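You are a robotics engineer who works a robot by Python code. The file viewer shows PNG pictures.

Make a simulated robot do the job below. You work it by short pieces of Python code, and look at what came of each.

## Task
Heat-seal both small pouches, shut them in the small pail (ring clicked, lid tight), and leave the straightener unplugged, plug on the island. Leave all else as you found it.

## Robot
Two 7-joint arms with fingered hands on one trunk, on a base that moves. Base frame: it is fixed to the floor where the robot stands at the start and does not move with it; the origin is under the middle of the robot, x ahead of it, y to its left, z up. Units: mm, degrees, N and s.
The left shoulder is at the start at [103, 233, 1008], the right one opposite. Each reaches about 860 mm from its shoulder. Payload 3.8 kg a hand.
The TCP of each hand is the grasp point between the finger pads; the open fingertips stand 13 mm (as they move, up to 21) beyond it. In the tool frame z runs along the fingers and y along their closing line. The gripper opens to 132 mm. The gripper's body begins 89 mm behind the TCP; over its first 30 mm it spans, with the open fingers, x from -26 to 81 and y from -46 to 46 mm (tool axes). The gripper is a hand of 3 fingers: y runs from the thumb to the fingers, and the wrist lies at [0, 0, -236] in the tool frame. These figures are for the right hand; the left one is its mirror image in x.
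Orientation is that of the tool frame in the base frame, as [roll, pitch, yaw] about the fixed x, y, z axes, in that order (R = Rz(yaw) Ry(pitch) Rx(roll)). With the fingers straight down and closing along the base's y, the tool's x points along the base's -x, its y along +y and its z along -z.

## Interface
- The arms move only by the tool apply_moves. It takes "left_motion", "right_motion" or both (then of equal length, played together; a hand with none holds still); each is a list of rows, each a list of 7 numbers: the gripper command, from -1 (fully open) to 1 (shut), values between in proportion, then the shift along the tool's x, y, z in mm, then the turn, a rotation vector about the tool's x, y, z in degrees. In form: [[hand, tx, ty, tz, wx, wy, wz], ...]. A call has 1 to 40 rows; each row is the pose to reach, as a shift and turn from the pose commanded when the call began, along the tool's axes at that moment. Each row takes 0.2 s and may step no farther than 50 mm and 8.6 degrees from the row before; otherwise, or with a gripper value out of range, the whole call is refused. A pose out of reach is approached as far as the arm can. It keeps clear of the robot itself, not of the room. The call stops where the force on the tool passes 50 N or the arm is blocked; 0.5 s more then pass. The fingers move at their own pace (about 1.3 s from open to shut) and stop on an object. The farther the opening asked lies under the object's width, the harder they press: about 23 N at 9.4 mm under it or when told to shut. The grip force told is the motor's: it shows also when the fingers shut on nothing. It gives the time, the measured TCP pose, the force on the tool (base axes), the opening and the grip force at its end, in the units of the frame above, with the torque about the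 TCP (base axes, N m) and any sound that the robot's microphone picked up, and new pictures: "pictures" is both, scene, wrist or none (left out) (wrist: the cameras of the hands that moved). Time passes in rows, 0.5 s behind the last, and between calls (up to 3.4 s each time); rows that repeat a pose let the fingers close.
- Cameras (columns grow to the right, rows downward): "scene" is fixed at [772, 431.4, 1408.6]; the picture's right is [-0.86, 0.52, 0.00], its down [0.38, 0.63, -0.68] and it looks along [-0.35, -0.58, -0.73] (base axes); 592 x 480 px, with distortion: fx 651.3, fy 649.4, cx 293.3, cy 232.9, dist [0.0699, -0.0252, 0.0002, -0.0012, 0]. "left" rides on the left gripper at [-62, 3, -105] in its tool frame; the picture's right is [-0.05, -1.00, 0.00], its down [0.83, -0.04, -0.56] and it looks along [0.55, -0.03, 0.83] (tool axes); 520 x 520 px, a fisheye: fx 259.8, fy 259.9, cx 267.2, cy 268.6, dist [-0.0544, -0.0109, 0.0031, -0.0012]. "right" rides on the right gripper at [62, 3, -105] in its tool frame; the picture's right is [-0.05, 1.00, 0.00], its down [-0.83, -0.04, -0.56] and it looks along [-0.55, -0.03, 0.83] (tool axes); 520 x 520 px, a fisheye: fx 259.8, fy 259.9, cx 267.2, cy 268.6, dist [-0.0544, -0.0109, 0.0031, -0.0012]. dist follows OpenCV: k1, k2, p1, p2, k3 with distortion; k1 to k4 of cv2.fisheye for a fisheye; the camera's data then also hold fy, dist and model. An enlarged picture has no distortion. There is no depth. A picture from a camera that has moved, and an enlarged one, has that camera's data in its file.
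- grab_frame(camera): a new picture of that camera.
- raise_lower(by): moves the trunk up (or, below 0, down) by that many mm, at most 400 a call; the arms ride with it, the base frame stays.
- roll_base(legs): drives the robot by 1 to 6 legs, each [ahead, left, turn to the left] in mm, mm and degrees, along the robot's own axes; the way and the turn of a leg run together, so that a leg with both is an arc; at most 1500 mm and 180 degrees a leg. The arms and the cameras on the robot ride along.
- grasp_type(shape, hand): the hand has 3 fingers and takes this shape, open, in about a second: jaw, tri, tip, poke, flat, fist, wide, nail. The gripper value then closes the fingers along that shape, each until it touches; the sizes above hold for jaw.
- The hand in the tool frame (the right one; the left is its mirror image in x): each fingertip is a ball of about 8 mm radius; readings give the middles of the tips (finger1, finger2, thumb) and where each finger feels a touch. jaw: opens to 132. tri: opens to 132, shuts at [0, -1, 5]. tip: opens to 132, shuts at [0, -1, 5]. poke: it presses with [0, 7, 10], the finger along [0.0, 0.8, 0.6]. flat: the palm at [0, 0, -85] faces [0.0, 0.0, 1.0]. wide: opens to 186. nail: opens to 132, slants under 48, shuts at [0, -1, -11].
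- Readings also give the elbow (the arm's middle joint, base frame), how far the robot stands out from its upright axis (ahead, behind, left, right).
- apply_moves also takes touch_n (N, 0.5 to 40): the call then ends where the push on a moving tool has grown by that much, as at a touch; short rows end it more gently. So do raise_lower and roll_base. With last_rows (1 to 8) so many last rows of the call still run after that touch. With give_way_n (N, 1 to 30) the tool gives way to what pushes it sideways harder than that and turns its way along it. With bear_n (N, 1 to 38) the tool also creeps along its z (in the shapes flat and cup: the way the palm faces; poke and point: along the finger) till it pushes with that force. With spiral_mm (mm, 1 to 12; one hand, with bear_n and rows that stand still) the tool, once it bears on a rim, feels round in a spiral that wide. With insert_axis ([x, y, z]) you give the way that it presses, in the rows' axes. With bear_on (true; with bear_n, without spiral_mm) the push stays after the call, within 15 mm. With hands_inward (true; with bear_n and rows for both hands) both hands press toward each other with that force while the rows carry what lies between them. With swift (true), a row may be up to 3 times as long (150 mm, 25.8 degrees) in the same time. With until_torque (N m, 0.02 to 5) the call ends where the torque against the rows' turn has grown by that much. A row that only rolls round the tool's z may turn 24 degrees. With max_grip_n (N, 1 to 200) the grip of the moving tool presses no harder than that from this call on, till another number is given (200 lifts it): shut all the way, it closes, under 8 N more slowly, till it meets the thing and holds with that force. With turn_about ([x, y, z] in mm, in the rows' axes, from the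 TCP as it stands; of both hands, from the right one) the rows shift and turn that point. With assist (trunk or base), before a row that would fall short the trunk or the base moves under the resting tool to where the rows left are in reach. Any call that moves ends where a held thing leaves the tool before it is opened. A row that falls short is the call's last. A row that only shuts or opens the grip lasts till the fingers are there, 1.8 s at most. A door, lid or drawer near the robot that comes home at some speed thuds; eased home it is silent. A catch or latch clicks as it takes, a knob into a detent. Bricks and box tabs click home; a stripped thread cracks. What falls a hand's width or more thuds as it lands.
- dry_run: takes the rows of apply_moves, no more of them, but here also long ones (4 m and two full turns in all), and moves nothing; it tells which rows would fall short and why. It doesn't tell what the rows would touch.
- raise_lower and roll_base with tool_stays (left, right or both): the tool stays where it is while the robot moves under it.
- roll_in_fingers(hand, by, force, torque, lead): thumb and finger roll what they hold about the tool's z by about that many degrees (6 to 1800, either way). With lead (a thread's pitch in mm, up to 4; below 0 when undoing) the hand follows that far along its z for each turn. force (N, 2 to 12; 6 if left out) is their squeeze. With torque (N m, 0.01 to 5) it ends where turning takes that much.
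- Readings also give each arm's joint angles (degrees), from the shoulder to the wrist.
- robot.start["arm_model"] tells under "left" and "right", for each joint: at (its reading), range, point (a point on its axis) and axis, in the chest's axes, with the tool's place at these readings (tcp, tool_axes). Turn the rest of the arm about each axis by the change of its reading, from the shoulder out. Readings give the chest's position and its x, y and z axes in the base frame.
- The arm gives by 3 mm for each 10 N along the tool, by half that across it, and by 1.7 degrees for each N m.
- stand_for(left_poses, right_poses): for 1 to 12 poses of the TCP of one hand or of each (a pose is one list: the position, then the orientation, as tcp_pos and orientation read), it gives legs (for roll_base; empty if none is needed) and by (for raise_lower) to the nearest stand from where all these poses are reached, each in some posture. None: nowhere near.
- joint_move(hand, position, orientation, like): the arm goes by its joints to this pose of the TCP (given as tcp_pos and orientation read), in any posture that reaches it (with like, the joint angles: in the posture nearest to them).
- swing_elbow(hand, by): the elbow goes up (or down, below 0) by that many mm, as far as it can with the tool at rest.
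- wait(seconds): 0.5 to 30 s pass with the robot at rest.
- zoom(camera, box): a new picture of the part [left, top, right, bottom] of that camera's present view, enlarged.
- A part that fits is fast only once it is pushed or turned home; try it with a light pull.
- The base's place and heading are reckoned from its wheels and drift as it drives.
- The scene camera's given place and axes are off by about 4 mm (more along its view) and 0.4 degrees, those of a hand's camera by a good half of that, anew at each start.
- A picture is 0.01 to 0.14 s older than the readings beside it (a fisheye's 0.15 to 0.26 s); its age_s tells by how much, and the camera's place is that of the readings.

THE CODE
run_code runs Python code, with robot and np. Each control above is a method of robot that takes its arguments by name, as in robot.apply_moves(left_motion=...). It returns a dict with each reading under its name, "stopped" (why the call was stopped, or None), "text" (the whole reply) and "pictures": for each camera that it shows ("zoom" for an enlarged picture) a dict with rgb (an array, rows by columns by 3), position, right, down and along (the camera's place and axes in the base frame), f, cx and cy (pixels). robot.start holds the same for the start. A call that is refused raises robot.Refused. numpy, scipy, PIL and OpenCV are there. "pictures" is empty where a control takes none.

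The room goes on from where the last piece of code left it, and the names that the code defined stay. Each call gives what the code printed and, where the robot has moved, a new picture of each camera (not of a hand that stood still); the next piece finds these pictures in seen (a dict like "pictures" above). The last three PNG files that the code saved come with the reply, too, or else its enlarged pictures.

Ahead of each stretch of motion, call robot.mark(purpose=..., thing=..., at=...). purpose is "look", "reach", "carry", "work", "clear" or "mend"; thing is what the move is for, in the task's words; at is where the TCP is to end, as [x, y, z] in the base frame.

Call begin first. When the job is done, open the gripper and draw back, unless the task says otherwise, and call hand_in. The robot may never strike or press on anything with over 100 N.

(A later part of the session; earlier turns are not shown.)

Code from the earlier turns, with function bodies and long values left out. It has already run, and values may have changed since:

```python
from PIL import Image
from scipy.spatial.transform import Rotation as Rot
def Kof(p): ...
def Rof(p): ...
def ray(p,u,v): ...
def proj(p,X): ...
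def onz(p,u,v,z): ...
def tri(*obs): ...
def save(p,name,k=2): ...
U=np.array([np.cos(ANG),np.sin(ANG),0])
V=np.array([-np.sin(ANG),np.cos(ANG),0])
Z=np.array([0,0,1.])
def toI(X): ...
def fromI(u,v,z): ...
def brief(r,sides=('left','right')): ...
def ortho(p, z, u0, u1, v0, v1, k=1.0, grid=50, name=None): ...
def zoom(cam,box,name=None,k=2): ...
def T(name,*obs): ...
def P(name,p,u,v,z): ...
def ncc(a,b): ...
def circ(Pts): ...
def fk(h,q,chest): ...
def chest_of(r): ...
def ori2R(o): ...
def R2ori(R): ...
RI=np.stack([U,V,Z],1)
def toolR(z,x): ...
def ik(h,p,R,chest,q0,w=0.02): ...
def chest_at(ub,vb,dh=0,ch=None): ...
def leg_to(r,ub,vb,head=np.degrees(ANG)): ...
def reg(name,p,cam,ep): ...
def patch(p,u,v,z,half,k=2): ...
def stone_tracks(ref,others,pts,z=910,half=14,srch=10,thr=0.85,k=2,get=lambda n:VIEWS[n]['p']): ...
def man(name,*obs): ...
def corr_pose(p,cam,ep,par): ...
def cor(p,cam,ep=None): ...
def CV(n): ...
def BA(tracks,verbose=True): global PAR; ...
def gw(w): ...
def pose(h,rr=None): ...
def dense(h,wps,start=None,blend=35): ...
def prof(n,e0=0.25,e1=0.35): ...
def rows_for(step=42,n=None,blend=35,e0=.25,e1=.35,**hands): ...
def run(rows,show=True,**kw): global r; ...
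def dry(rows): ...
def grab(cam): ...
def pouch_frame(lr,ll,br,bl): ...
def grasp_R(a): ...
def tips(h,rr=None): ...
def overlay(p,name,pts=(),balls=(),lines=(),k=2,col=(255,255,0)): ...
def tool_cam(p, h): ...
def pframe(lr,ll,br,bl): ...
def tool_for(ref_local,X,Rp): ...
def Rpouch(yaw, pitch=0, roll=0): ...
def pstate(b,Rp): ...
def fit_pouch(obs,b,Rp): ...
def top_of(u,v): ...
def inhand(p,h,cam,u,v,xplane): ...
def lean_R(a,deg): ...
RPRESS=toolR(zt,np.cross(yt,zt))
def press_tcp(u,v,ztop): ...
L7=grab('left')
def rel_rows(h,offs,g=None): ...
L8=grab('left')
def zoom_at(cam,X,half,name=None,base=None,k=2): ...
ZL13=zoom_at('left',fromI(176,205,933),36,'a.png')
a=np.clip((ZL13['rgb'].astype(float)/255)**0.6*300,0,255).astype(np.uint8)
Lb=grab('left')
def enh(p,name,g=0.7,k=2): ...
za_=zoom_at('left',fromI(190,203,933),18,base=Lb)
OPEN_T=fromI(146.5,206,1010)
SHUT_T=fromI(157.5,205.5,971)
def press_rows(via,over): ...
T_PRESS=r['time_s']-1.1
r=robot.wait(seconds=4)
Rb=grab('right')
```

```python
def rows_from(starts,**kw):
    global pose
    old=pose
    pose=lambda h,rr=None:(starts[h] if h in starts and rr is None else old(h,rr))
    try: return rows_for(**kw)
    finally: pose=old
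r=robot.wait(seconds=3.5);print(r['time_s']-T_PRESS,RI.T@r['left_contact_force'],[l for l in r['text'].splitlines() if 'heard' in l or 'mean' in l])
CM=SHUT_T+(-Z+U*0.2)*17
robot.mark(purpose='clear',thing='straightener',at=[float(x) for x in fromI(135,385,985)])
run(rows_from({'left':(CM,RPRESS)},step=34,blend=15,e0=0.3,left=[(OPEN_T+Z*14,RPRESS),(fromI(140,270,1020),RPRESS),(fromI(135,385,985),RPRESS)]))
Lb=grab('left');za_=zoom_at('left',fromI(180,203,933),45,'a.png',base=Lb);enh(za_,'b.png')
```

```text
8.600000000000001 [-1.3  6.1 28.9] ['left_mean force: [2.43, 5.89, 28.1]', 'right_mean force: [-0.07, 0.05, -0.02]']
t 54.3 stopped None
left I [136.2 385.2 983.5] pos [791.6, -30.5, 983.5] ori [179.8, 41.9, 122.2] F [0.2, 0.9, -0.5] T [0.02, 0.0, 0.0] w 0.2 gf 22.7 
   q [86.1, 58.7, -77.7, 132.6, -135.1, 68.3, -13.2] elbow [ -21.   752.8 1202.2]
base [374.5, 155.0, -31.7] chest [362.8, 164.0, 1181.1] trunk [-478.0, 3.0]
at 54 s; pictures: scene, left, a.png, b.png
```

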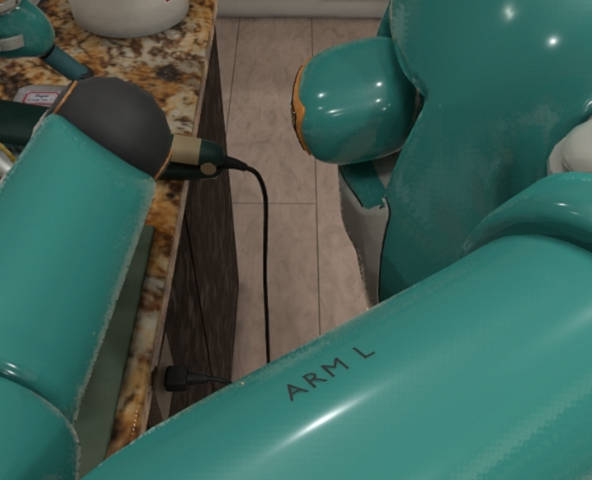

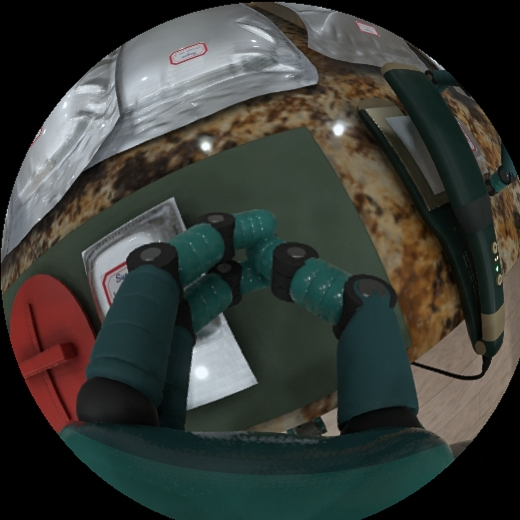

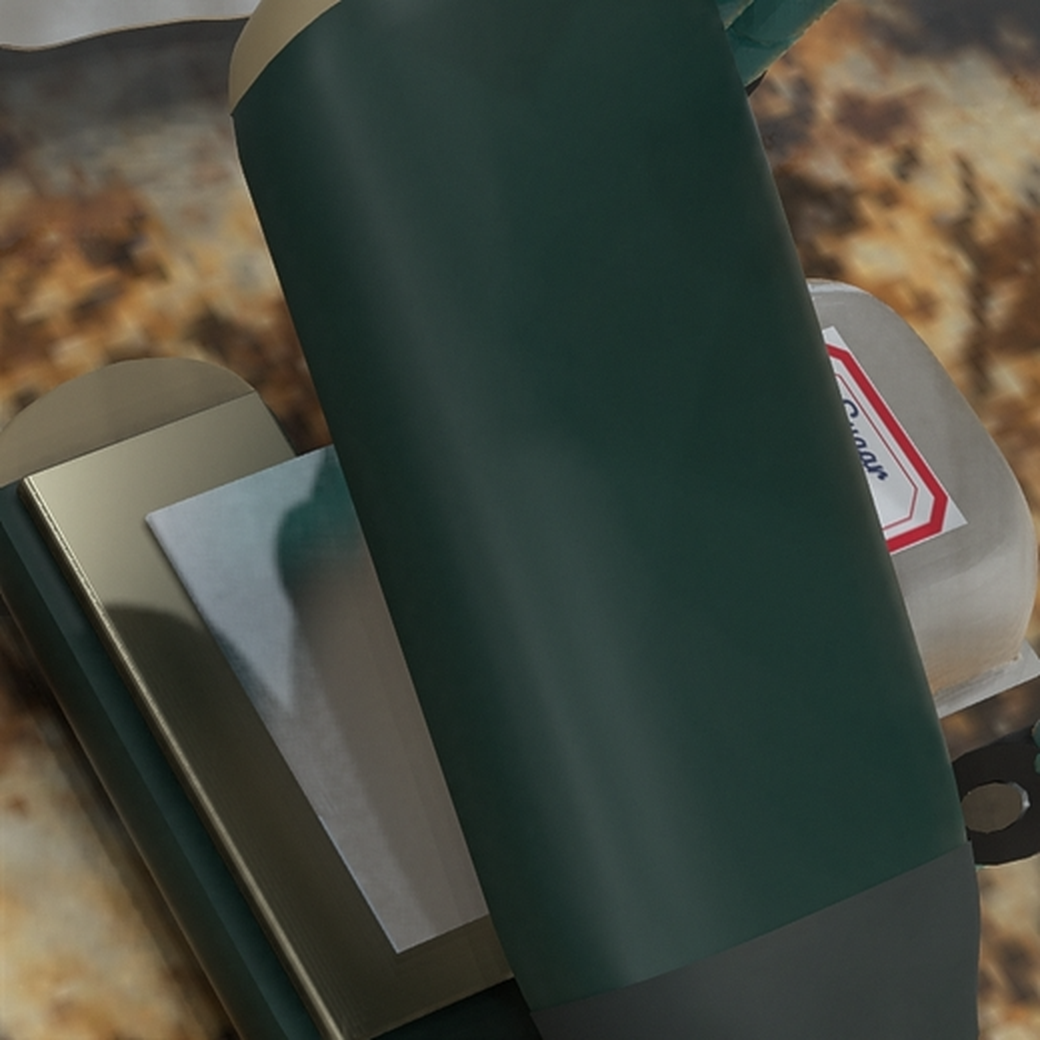

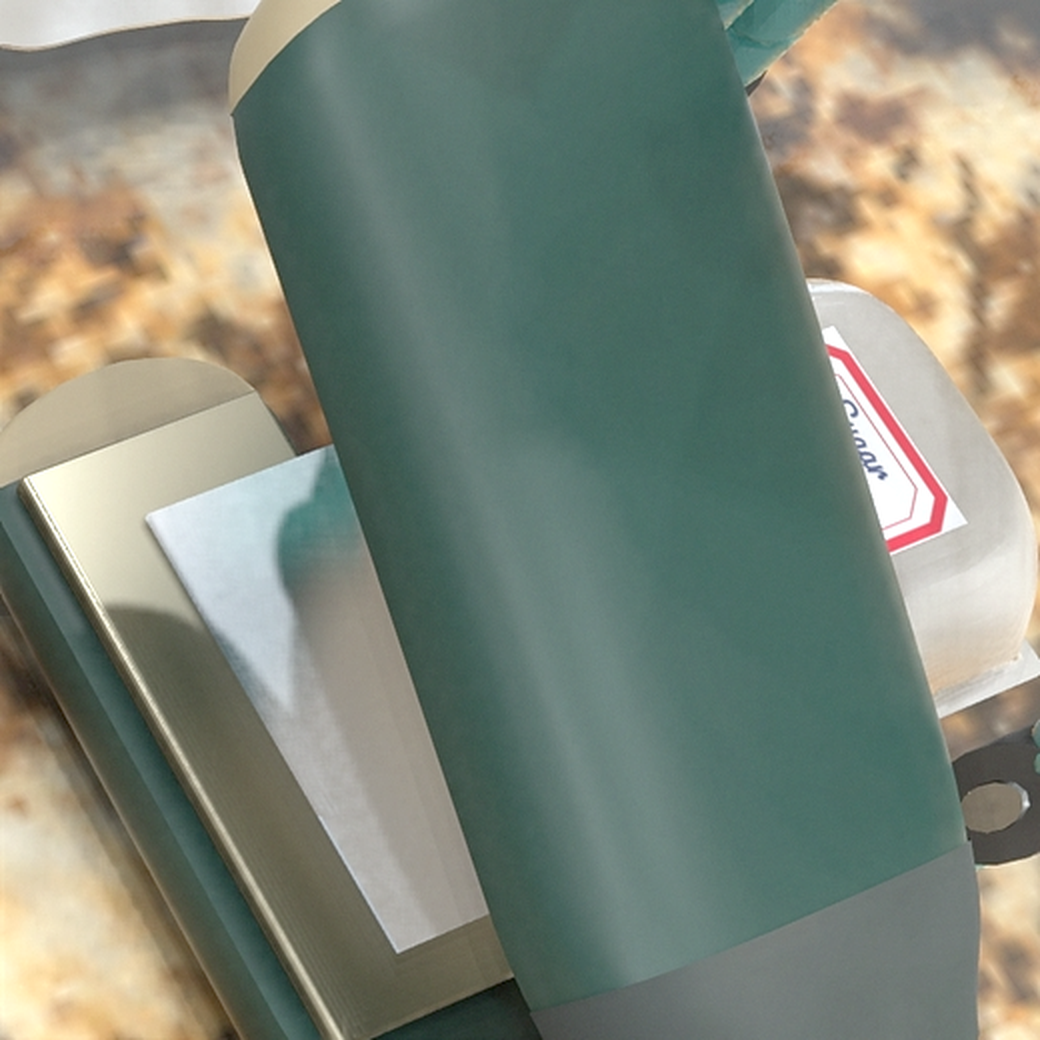

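```python
za_=zoom_at('left',fromI(212,215,933),12,base=Lb);enh(za_,'a.png')
zb_=zoom_at('left',fromI(66,425,940),20,'b.png',base=Lb)
zc_=zoom_at('left',fromI(55,215,950),45,'c.png',base=Lb)
```

```text
at 54 s; pictures: a.png, b.png, c.png
```

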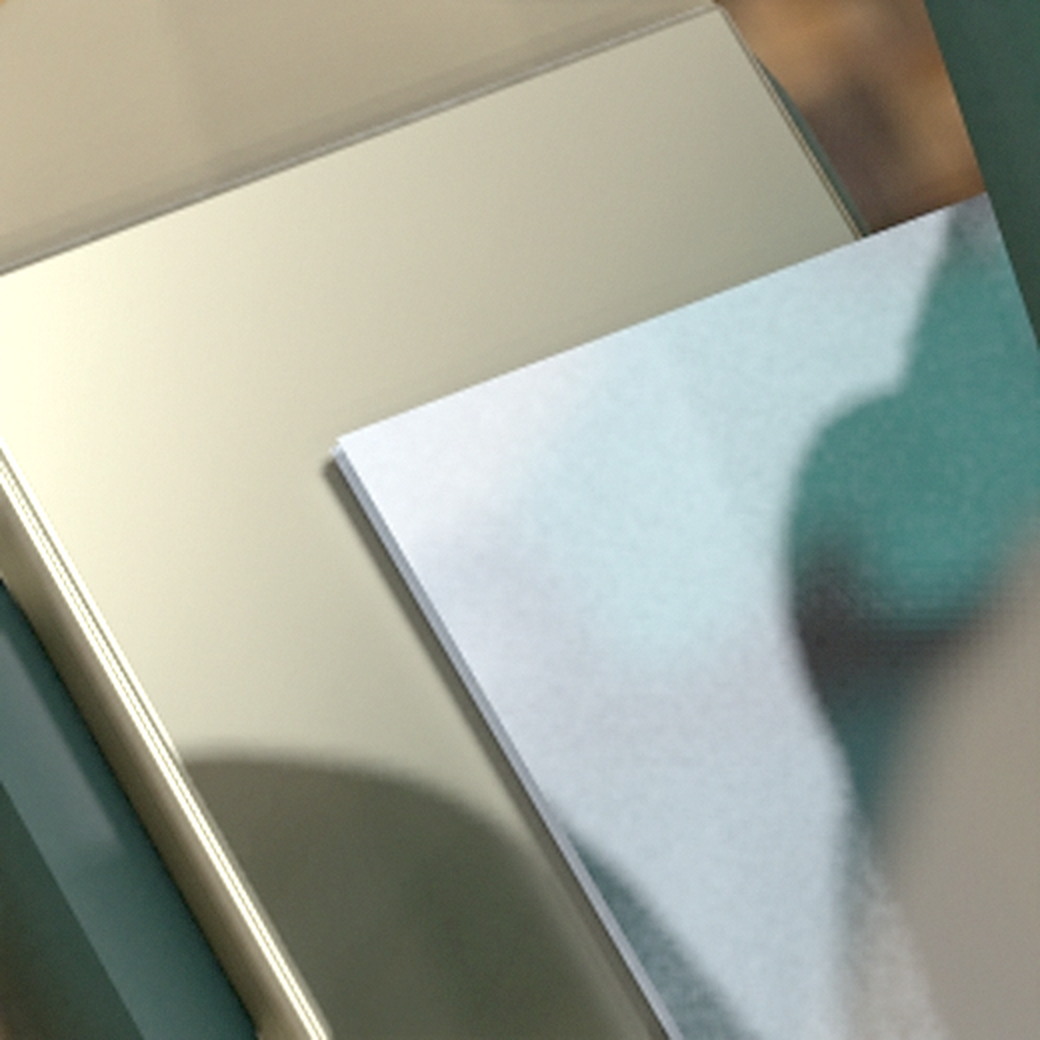

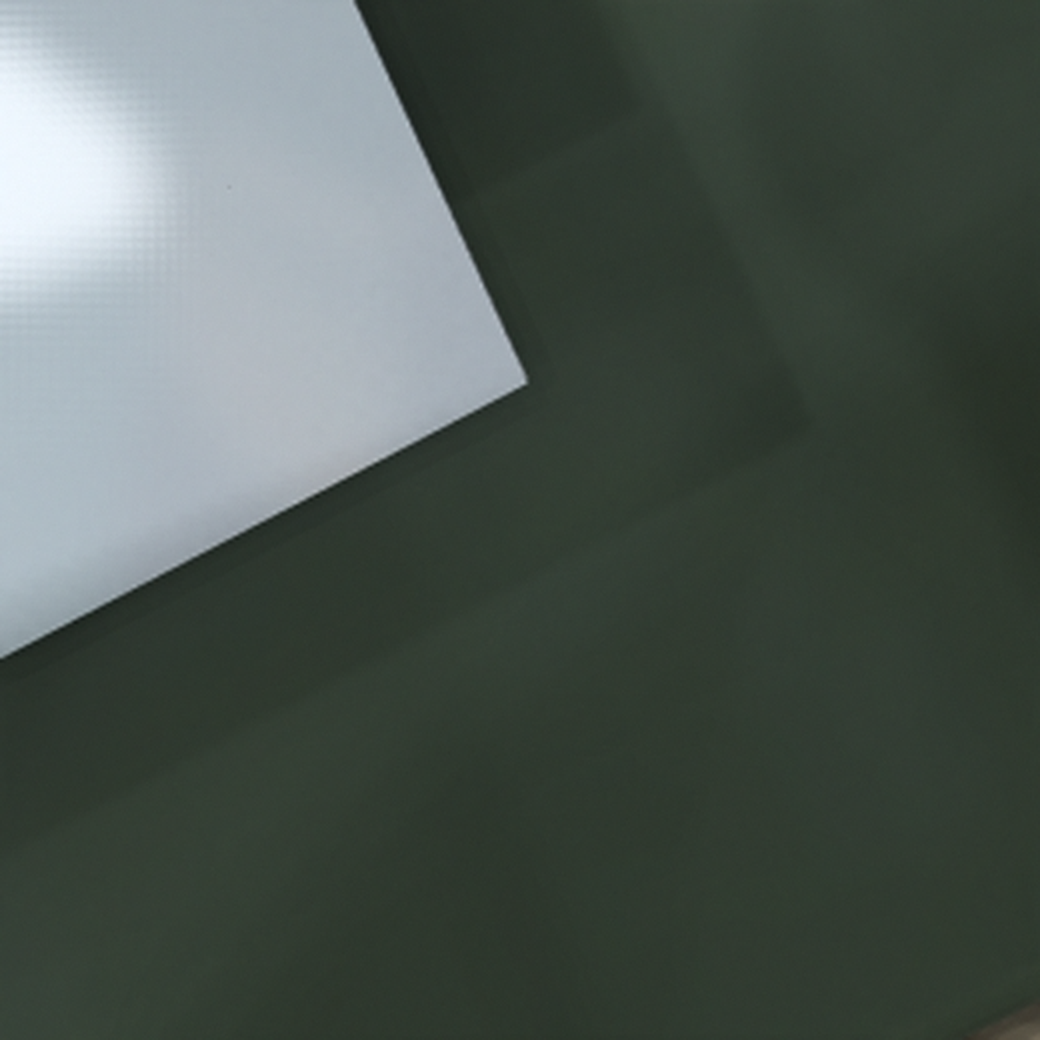

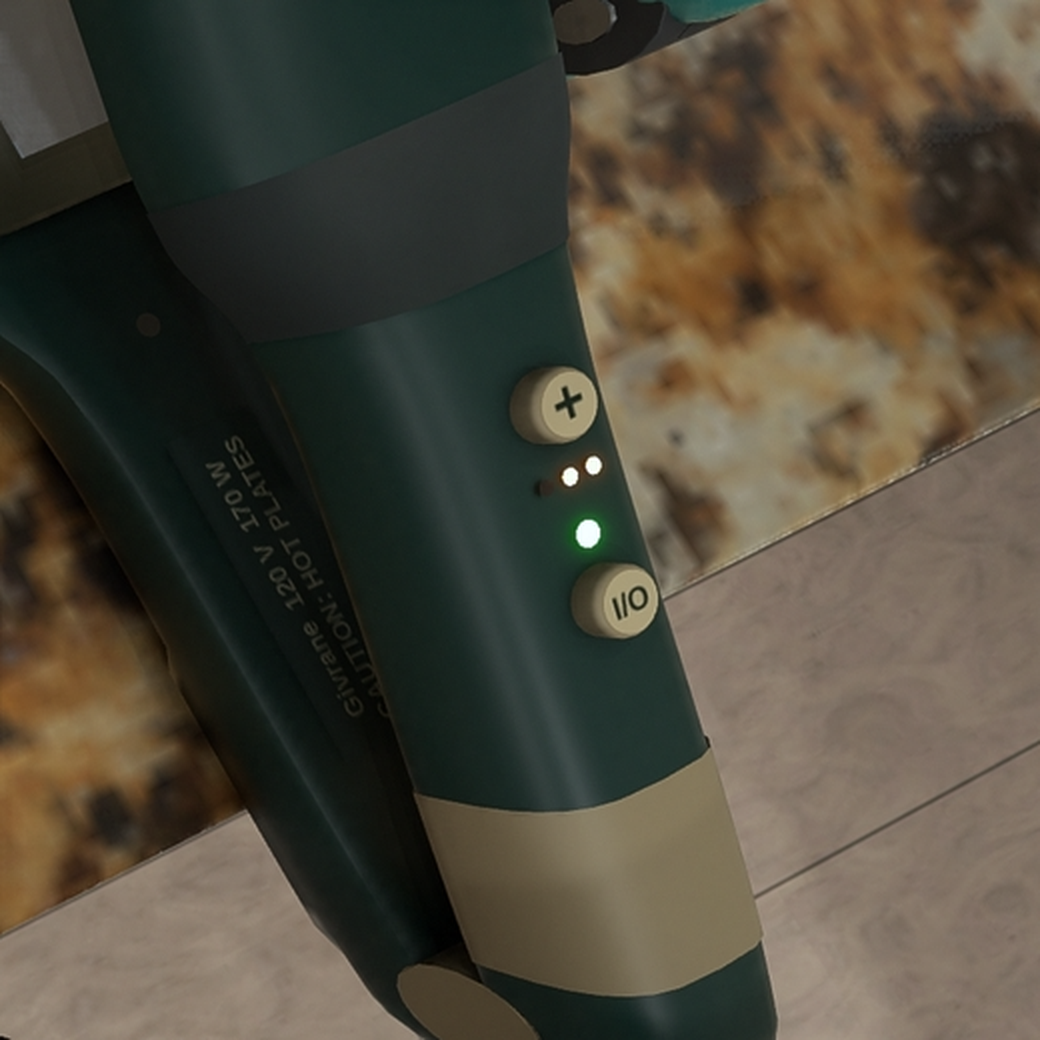

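```python
PLUS=T('+ left',(cor(L7,'l'),610,750),(cor(L8,'l'),865,533),(cor(zc_,'l'),568,402))
T('O/I left',(cor(L7,'l'),636,810),(cor(L8,'l'),879,594),(cor(zc_,'l'),630,602))
tip_l=np.array([12.5,1.0,4.0])
nrm=Z*np.cos(np.radians(11))-U*np.sin(np.radians(11))
pb=PLUS+nrm*(8+12)-RPRESS@tip_l;print(toI(pb))
robot.mark(purpose='reach',thing='straightener heat button',at=[float(x) for x in pb-nrm*12])
run(rows_for(step=36,blend=20,left=[(pb+V*50+Z*15,RPRESS),(pb,RPRESS)]));print(r['left_fingertips'],toI(tips('left')))
L9=grab('left');zd_=zoom_at('left',PLUS,60,base=L9)
overlay(cor(zd_,'l'),'a.png',[PLUS,tips('left')[1]-nrm*20],[(x,8) for x in tips('left')]);save(grab('right'),'b.png')
```

```text
+ left [ 67.9 211.2 971.4] [0.6, 0.9, 0.3]
O/I left [ 39.  211.9 965.8] [0.8, 1.2, 0.4]
[  69.6  207.3 1002.3]
t 56.5 stopped None
left I [  68.7  207.5 1002.1] pos [641.6, -147.2, 1002.1] ori [179.8, 41.9, 122.2] F [-0.7, 0.1, -0.2] T [0.02, 0.0, 0.02] w 0.2 gf 23.3 
   q [96.6, 23.2, -76.8, 120.4, -133.7, 87.7, 2.5] elbow [  32.7  553.2 1196.9]
base [374.5, 155.0, -31.7] chest [362.7, 165.5, 1181.5] trunk [-478.0, 3.0]
[[-11.2, 2.1, 3.7], [11.5, -1.8, 1.0], [-0.3, -2.0, 0.9]] [[  79.3  204.6 1006.8]
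 [  60.8  209.5  993.7]
 [  68.5  205.4 1001.6]]
at 56 s; pictures: scene, left, a.png, b.png
```

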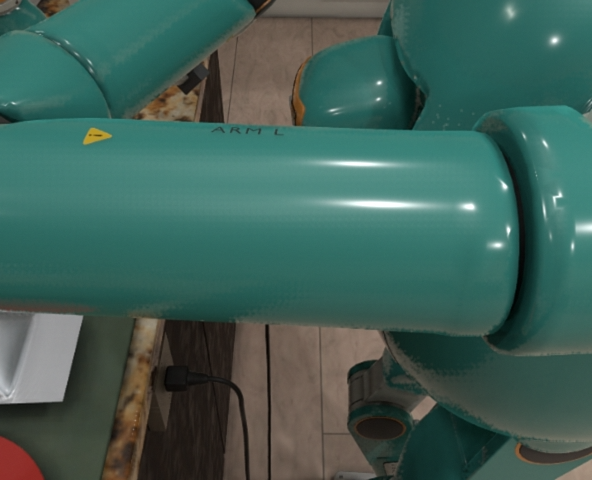

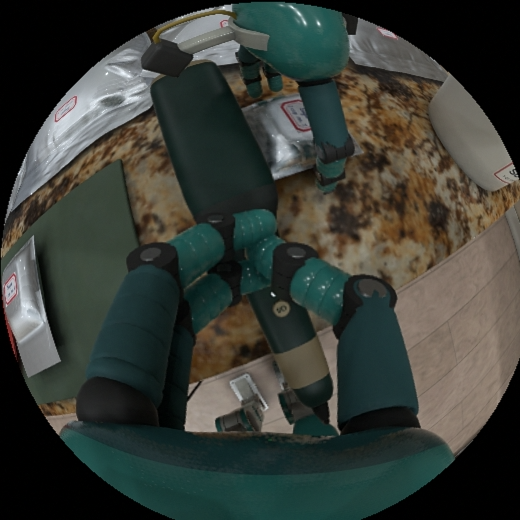

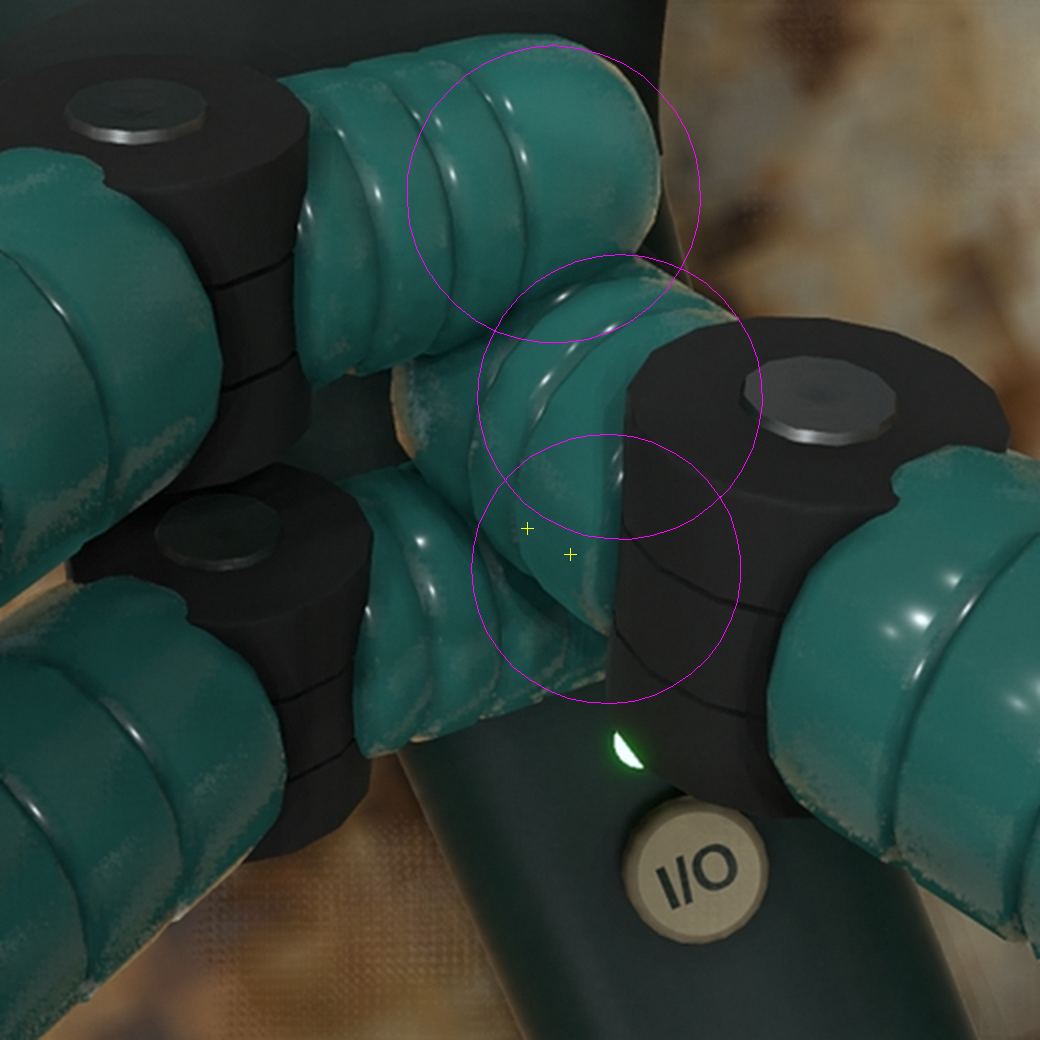

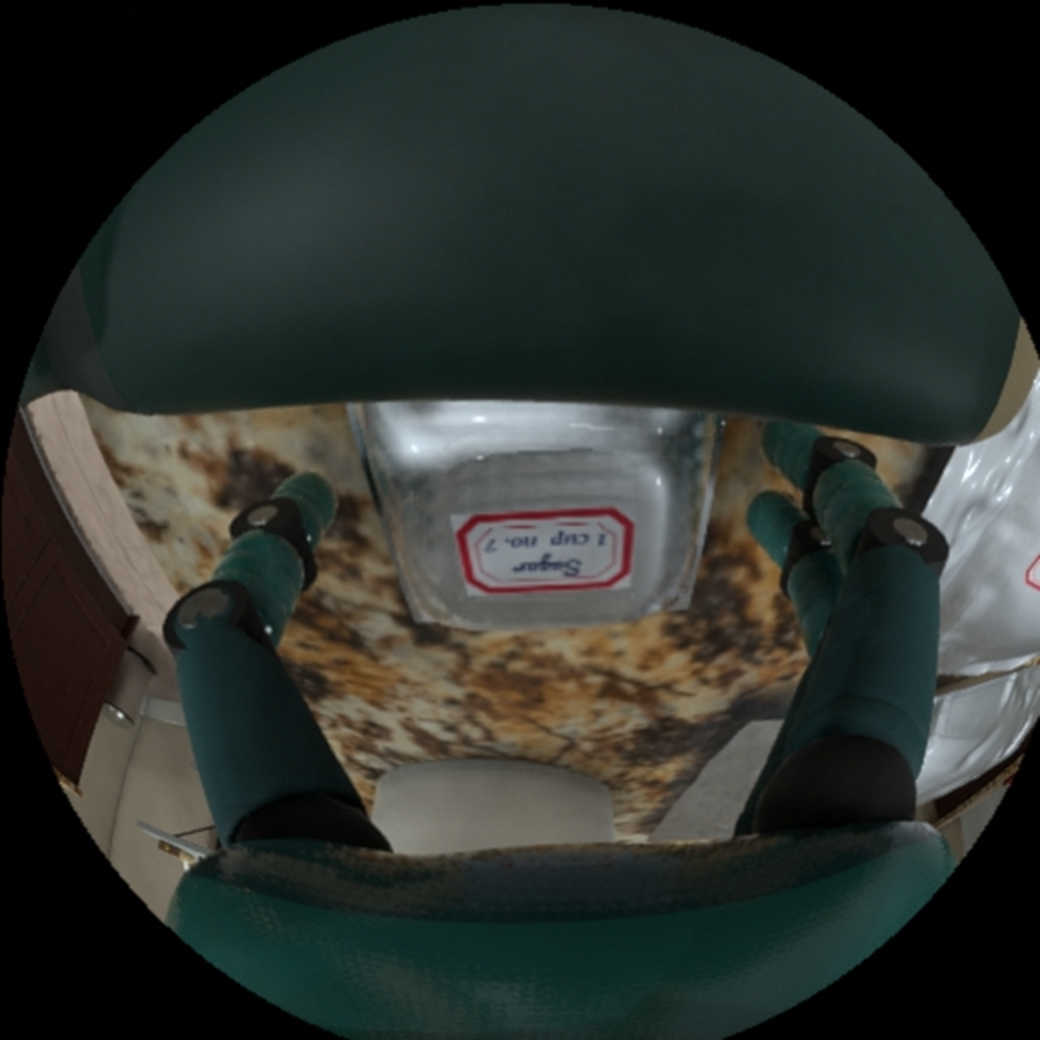

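```python
adj=U*2+V*1
offs=[adj*0.6-nrm*5,adj-nrm*10]+[adj-nrm*d for d in np.arange(12,23,1.5)]
robot.mark(purpose='work',thing='straightener heat button',at=[float(x) for x in pose('left')[0]+offs[-3]])
run(rel_rows('left',offs),touch_n=5);print('F(I)',RI.T@r['left_contact_force'],toI(tips('left')))
t,Rt=pose('left')
robot.mark(purpose='clear',thing='straightener heat button',at=[float(x) for x in OPEN_T+Z*12])
run(rows_for(step=24,blend=12,left=[(t+nrm*26,RPRESS),(OPEN_T+Z*14-U*8,RPRESS)]))
zd_=zoom_at('left',PLUS-U*12,40,'a.png')
```

```text
t 59.0 stopped None
left I [ 75.8 208.2 980.7] pos [648.0, -150.3, 980.7] ori [179.9, 41.9, 122.2] F [1.7, 0.8, 3.2] T [0.01, -0.02, -0.01] w 0.2 gf 23.2 
   q [94.5, 23.1, -79.1, 119.3, -136.9, 85.8, 2.4] elbow [  34.7  557.  1184.2]
base [374.5, 155.0, -31.7] chest [362.6, 165.6, 1181.5] trunk [-478.0, 3.0]
  > heard: click
F(I) [1.  1.6 3.2] [[ 86.4 205.3 985.4]
 [ 67.9 210.1 972.3]
 [ 75.6 206.1 980.2]]
t 61.4 stopped None
left I [ 137.8  207.1 1023. ] pos [700.4, -183.5, 1023.0] ori [179.9, 41.9, 122.1] F [0.7, 0.5, 0.4] T [0.01, 0.02, -0.02] w 0.2 gf 22.7 
   q [97.4, 26.7, -74.4, 109.9, -129.8, 79.7, -8.8] elbow [  35.2  570.7 1212.6]
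base [374.5, 155.0, -31.7] chest [362.6, 165.5, 1181.5] trunk [-478.0, 3.0]
at 61 s; pictures: scene, left, a.png
```

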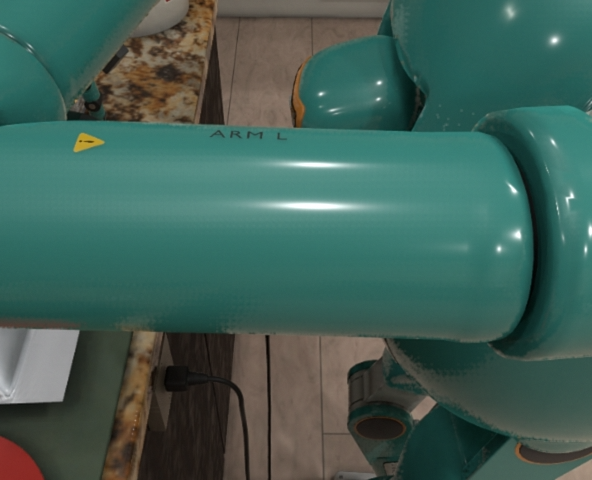

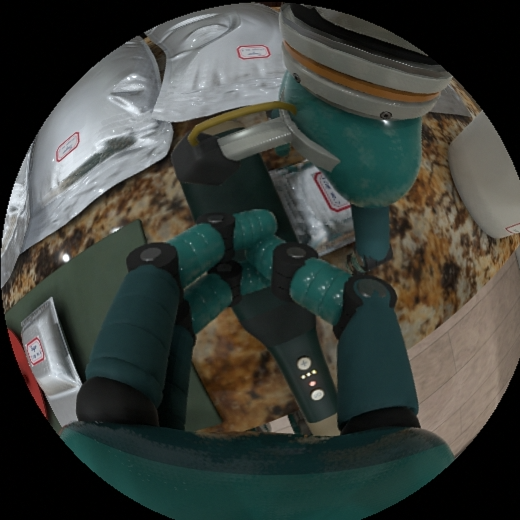

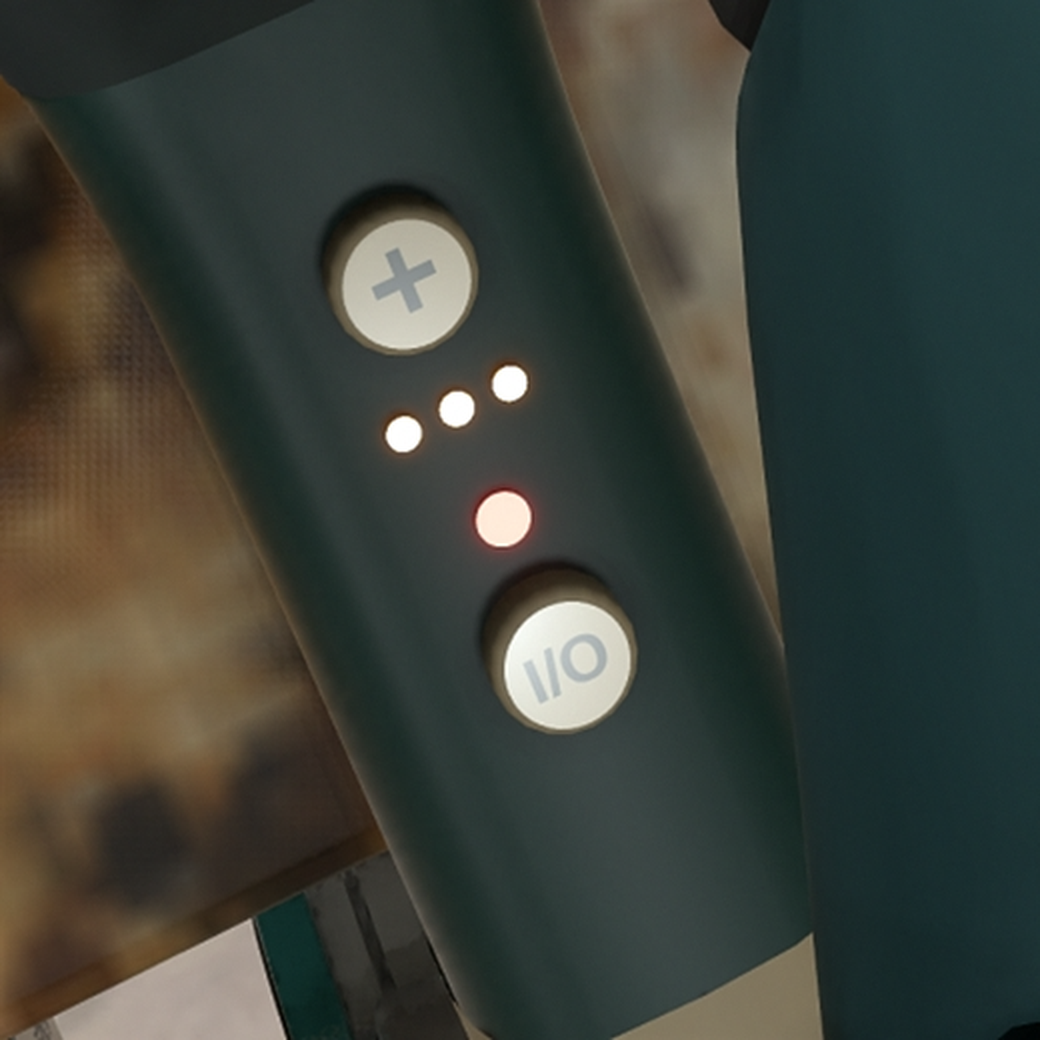

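```python
def lamp():
    z=zoom_at('left',PLUS-U*12,40);a=z['rgb'][235:283,228:276].reshape(-1,3).astype(float);return a.mean(0),z
for i in range(15):
    r=robot.wait(seconds=2);c,z=lamp();print(r['time_s'],c,[l for l in r['text'].splitlines() if 'heard' in l])
    if c[1]>c[0]+3: break
save(z,'a.png',1)
```

```text
63.4 [100.4 125.5 106.7] []
at 63 s; pictures: scene, a.png
```

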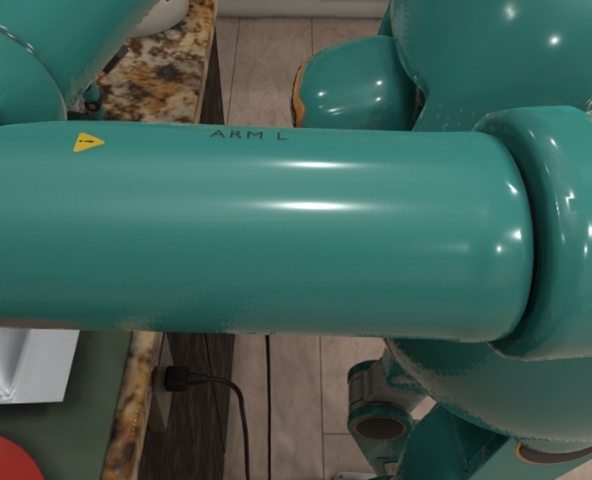

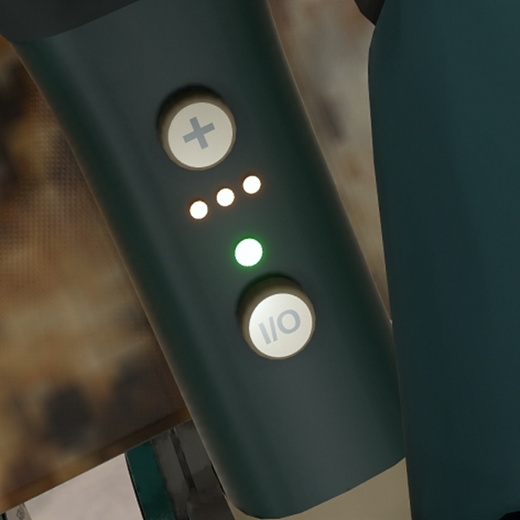

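```python
def press_cycle(first,over=15,hold=14):
    t,Rt=pose('left')
    rel=lambda p:[1.]+[float(x) for x in Rt.T@(p-t)]+[float(x) for x in np.degrees(Rot.from_matrix(Rt.T@RPRESS).as_rotvec())]
    pts=first+[OPEN_T+(SHUT_T-OPEN_T)*f for f in (0.25,0.5,0.73,0.9,1.0)]+[SHUT_T+(-Z+U*0.2)*d for d in np.linspace(over/3,over,3)]
    pts+=[pts[-1]]*hold
    return {'left_motion':[rel(p) for p in pts]},pts[-1]
rows,CM=press_cycle([OPEN_T+Z*7-U*3,OPEN_T])
robot.mark(purpose='work',thing='straightener',at=[float(x) for x in SHUT_T])
t0=r['time_s'];run(rows);print('F(I)',RI.T@r['left_contact_force'],r['time_s']-t0)
robot.mark(purpose='clear',thing='straightener',at=[float(x) for x in fromI(135,385,985)])
run(rows_from({'left':(CM,RPRESS)},step=36,blend=15,e0=0.2,left=[(OPEN_T+Z*14,RPRESS),(fromI(140,270,1020),RPRESS),(fromI(135,385,985),RPRESS)]))
Lb=grab('left');za_=zoom_at('left',fromI(180,203,933),45,'a.png',base=Lb);enh(za_,'b.png')
```

```text
t 68.2 stopped None
left I [159.  204.7 967.3] pos [717.3, -196.6, 967.3] ori [-179.5, 41.8, 122.3] F [0.3, 4.9, 21.1] T [0.12, 0.19, -0.06] w 0.2 gf 22.9 
   q [92.6, 25.0, -79.3, 104.5, -135.9, 73.3, -9.5] elbow [  33.8  574.4 1178.4]
base [374.5, 155.0, -31.7] chest [361.6, 165.5, 1181.3] trunk [-478.0, 3.0]
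  > left_mean force: [0.87, 5.05, 22.09]
  > left_touch: [-, [12.2, -5.2, 3.7], -]
  > right_mean force: [0.01, -0.1, 0.05]
  > heard: click
F(I) [-2.3  4.3 21.1] 4.800000000000004
t 70.4 stopped None
left I [135.  383.8 985. ] pos [789.8, -31.0, 985.0] ori [-179.9, 41.5, 122.2] F [0.4, -0.3, 0.6] T [0.0, 0.03, -0.04] w 0.2 gf 23.1 
   q [84.7, 58.0, -75.9, 132.0, -134.3, 69.1, -14.4] elbow [ -21.6  750.5 1198.5]
base [374.5, 155.0, -31.7] chest [362.2, 164.8, 1182.0] trunk [-478.0, 3.0]
at 70 s; pictures: scene, left, a.png, b.png
```

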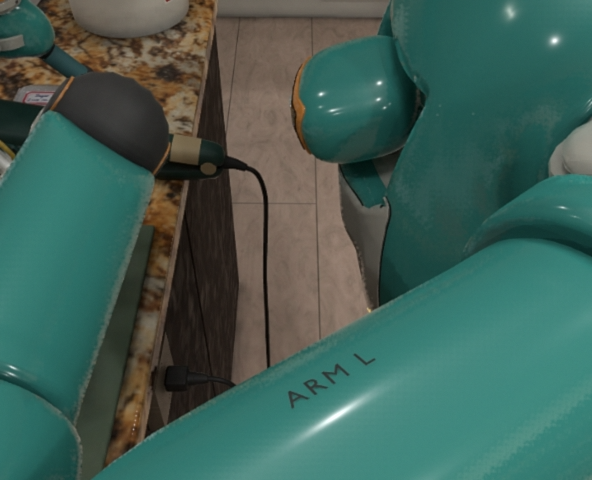

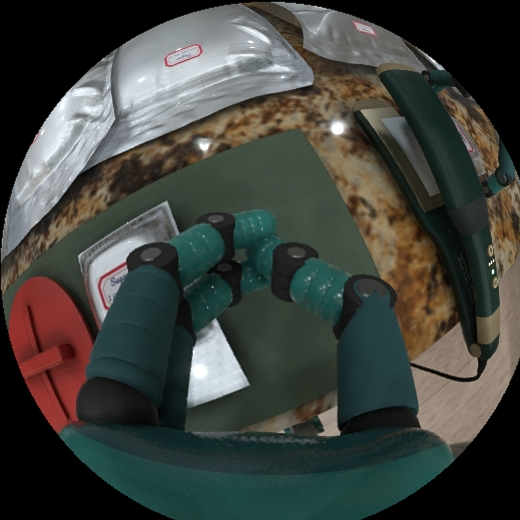

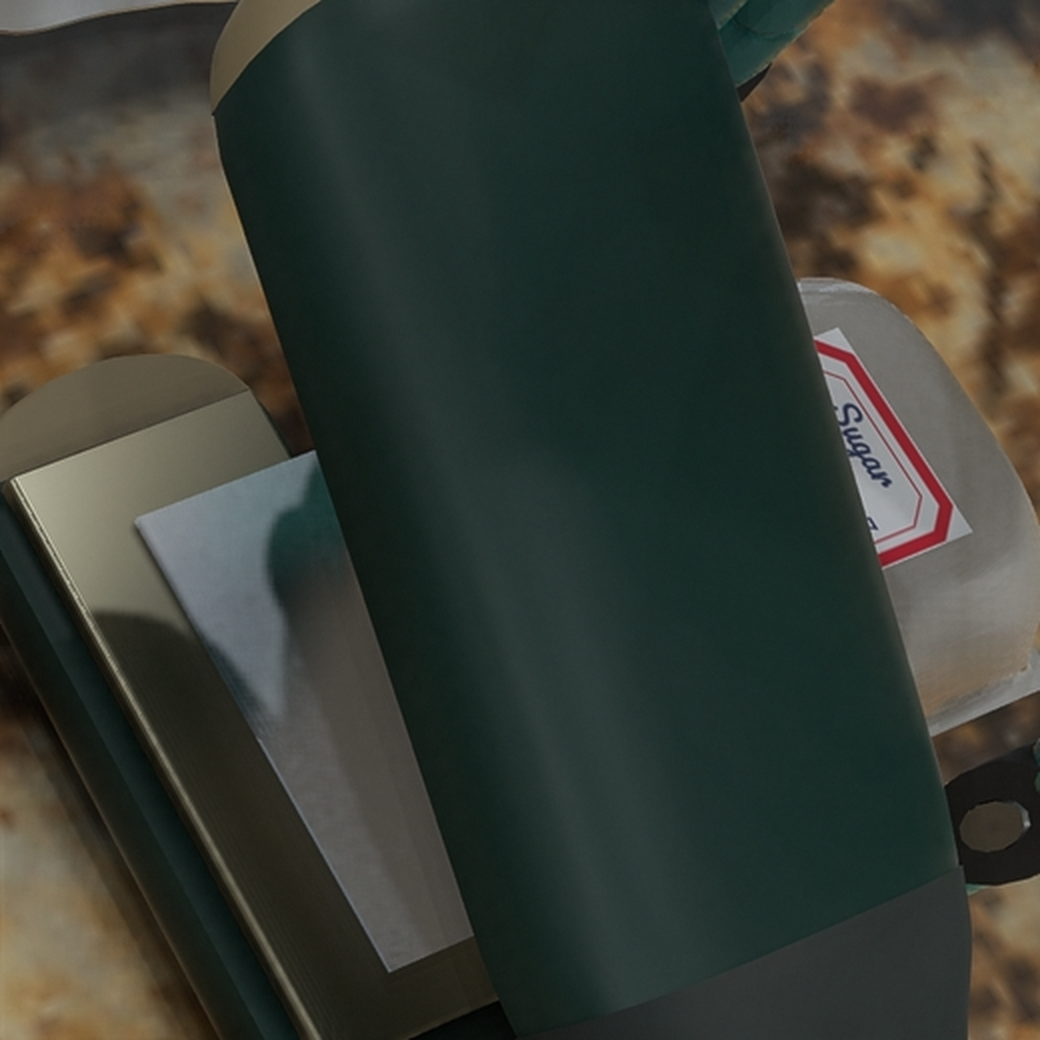

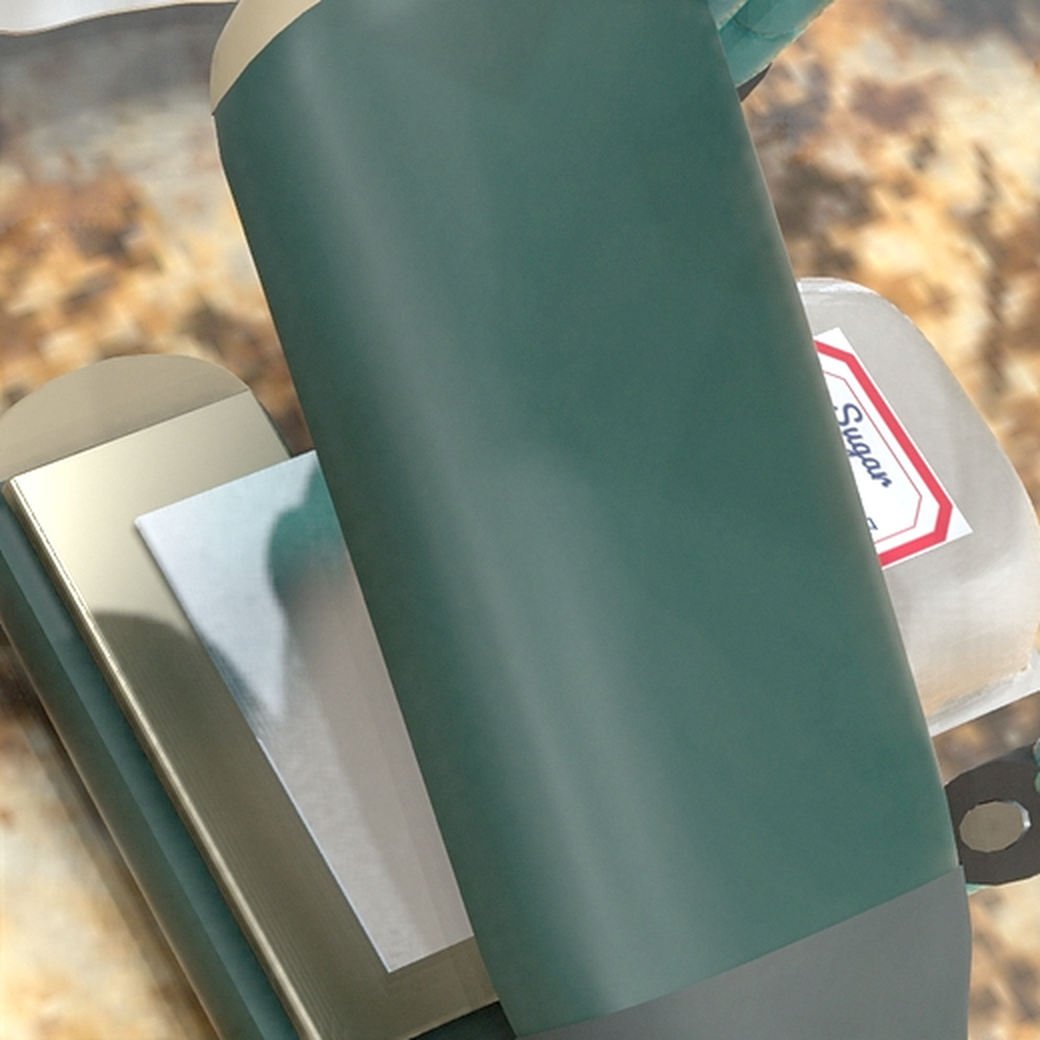

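```python
za_=zoom_at('left',fromI(212,215,933),12,base=Lb);enh(za_,'a.png')
zb_=zoom_at('left',fromI(172,212,933),16,base=Lb);enh(zb_,'b.png')
zc_=zoom_at('left',fromI(138,212,933),16,base=Lb);enh(zc_,'c.png')
```

```text
at 70 s; pictures: a.png, b.png, c.png
```

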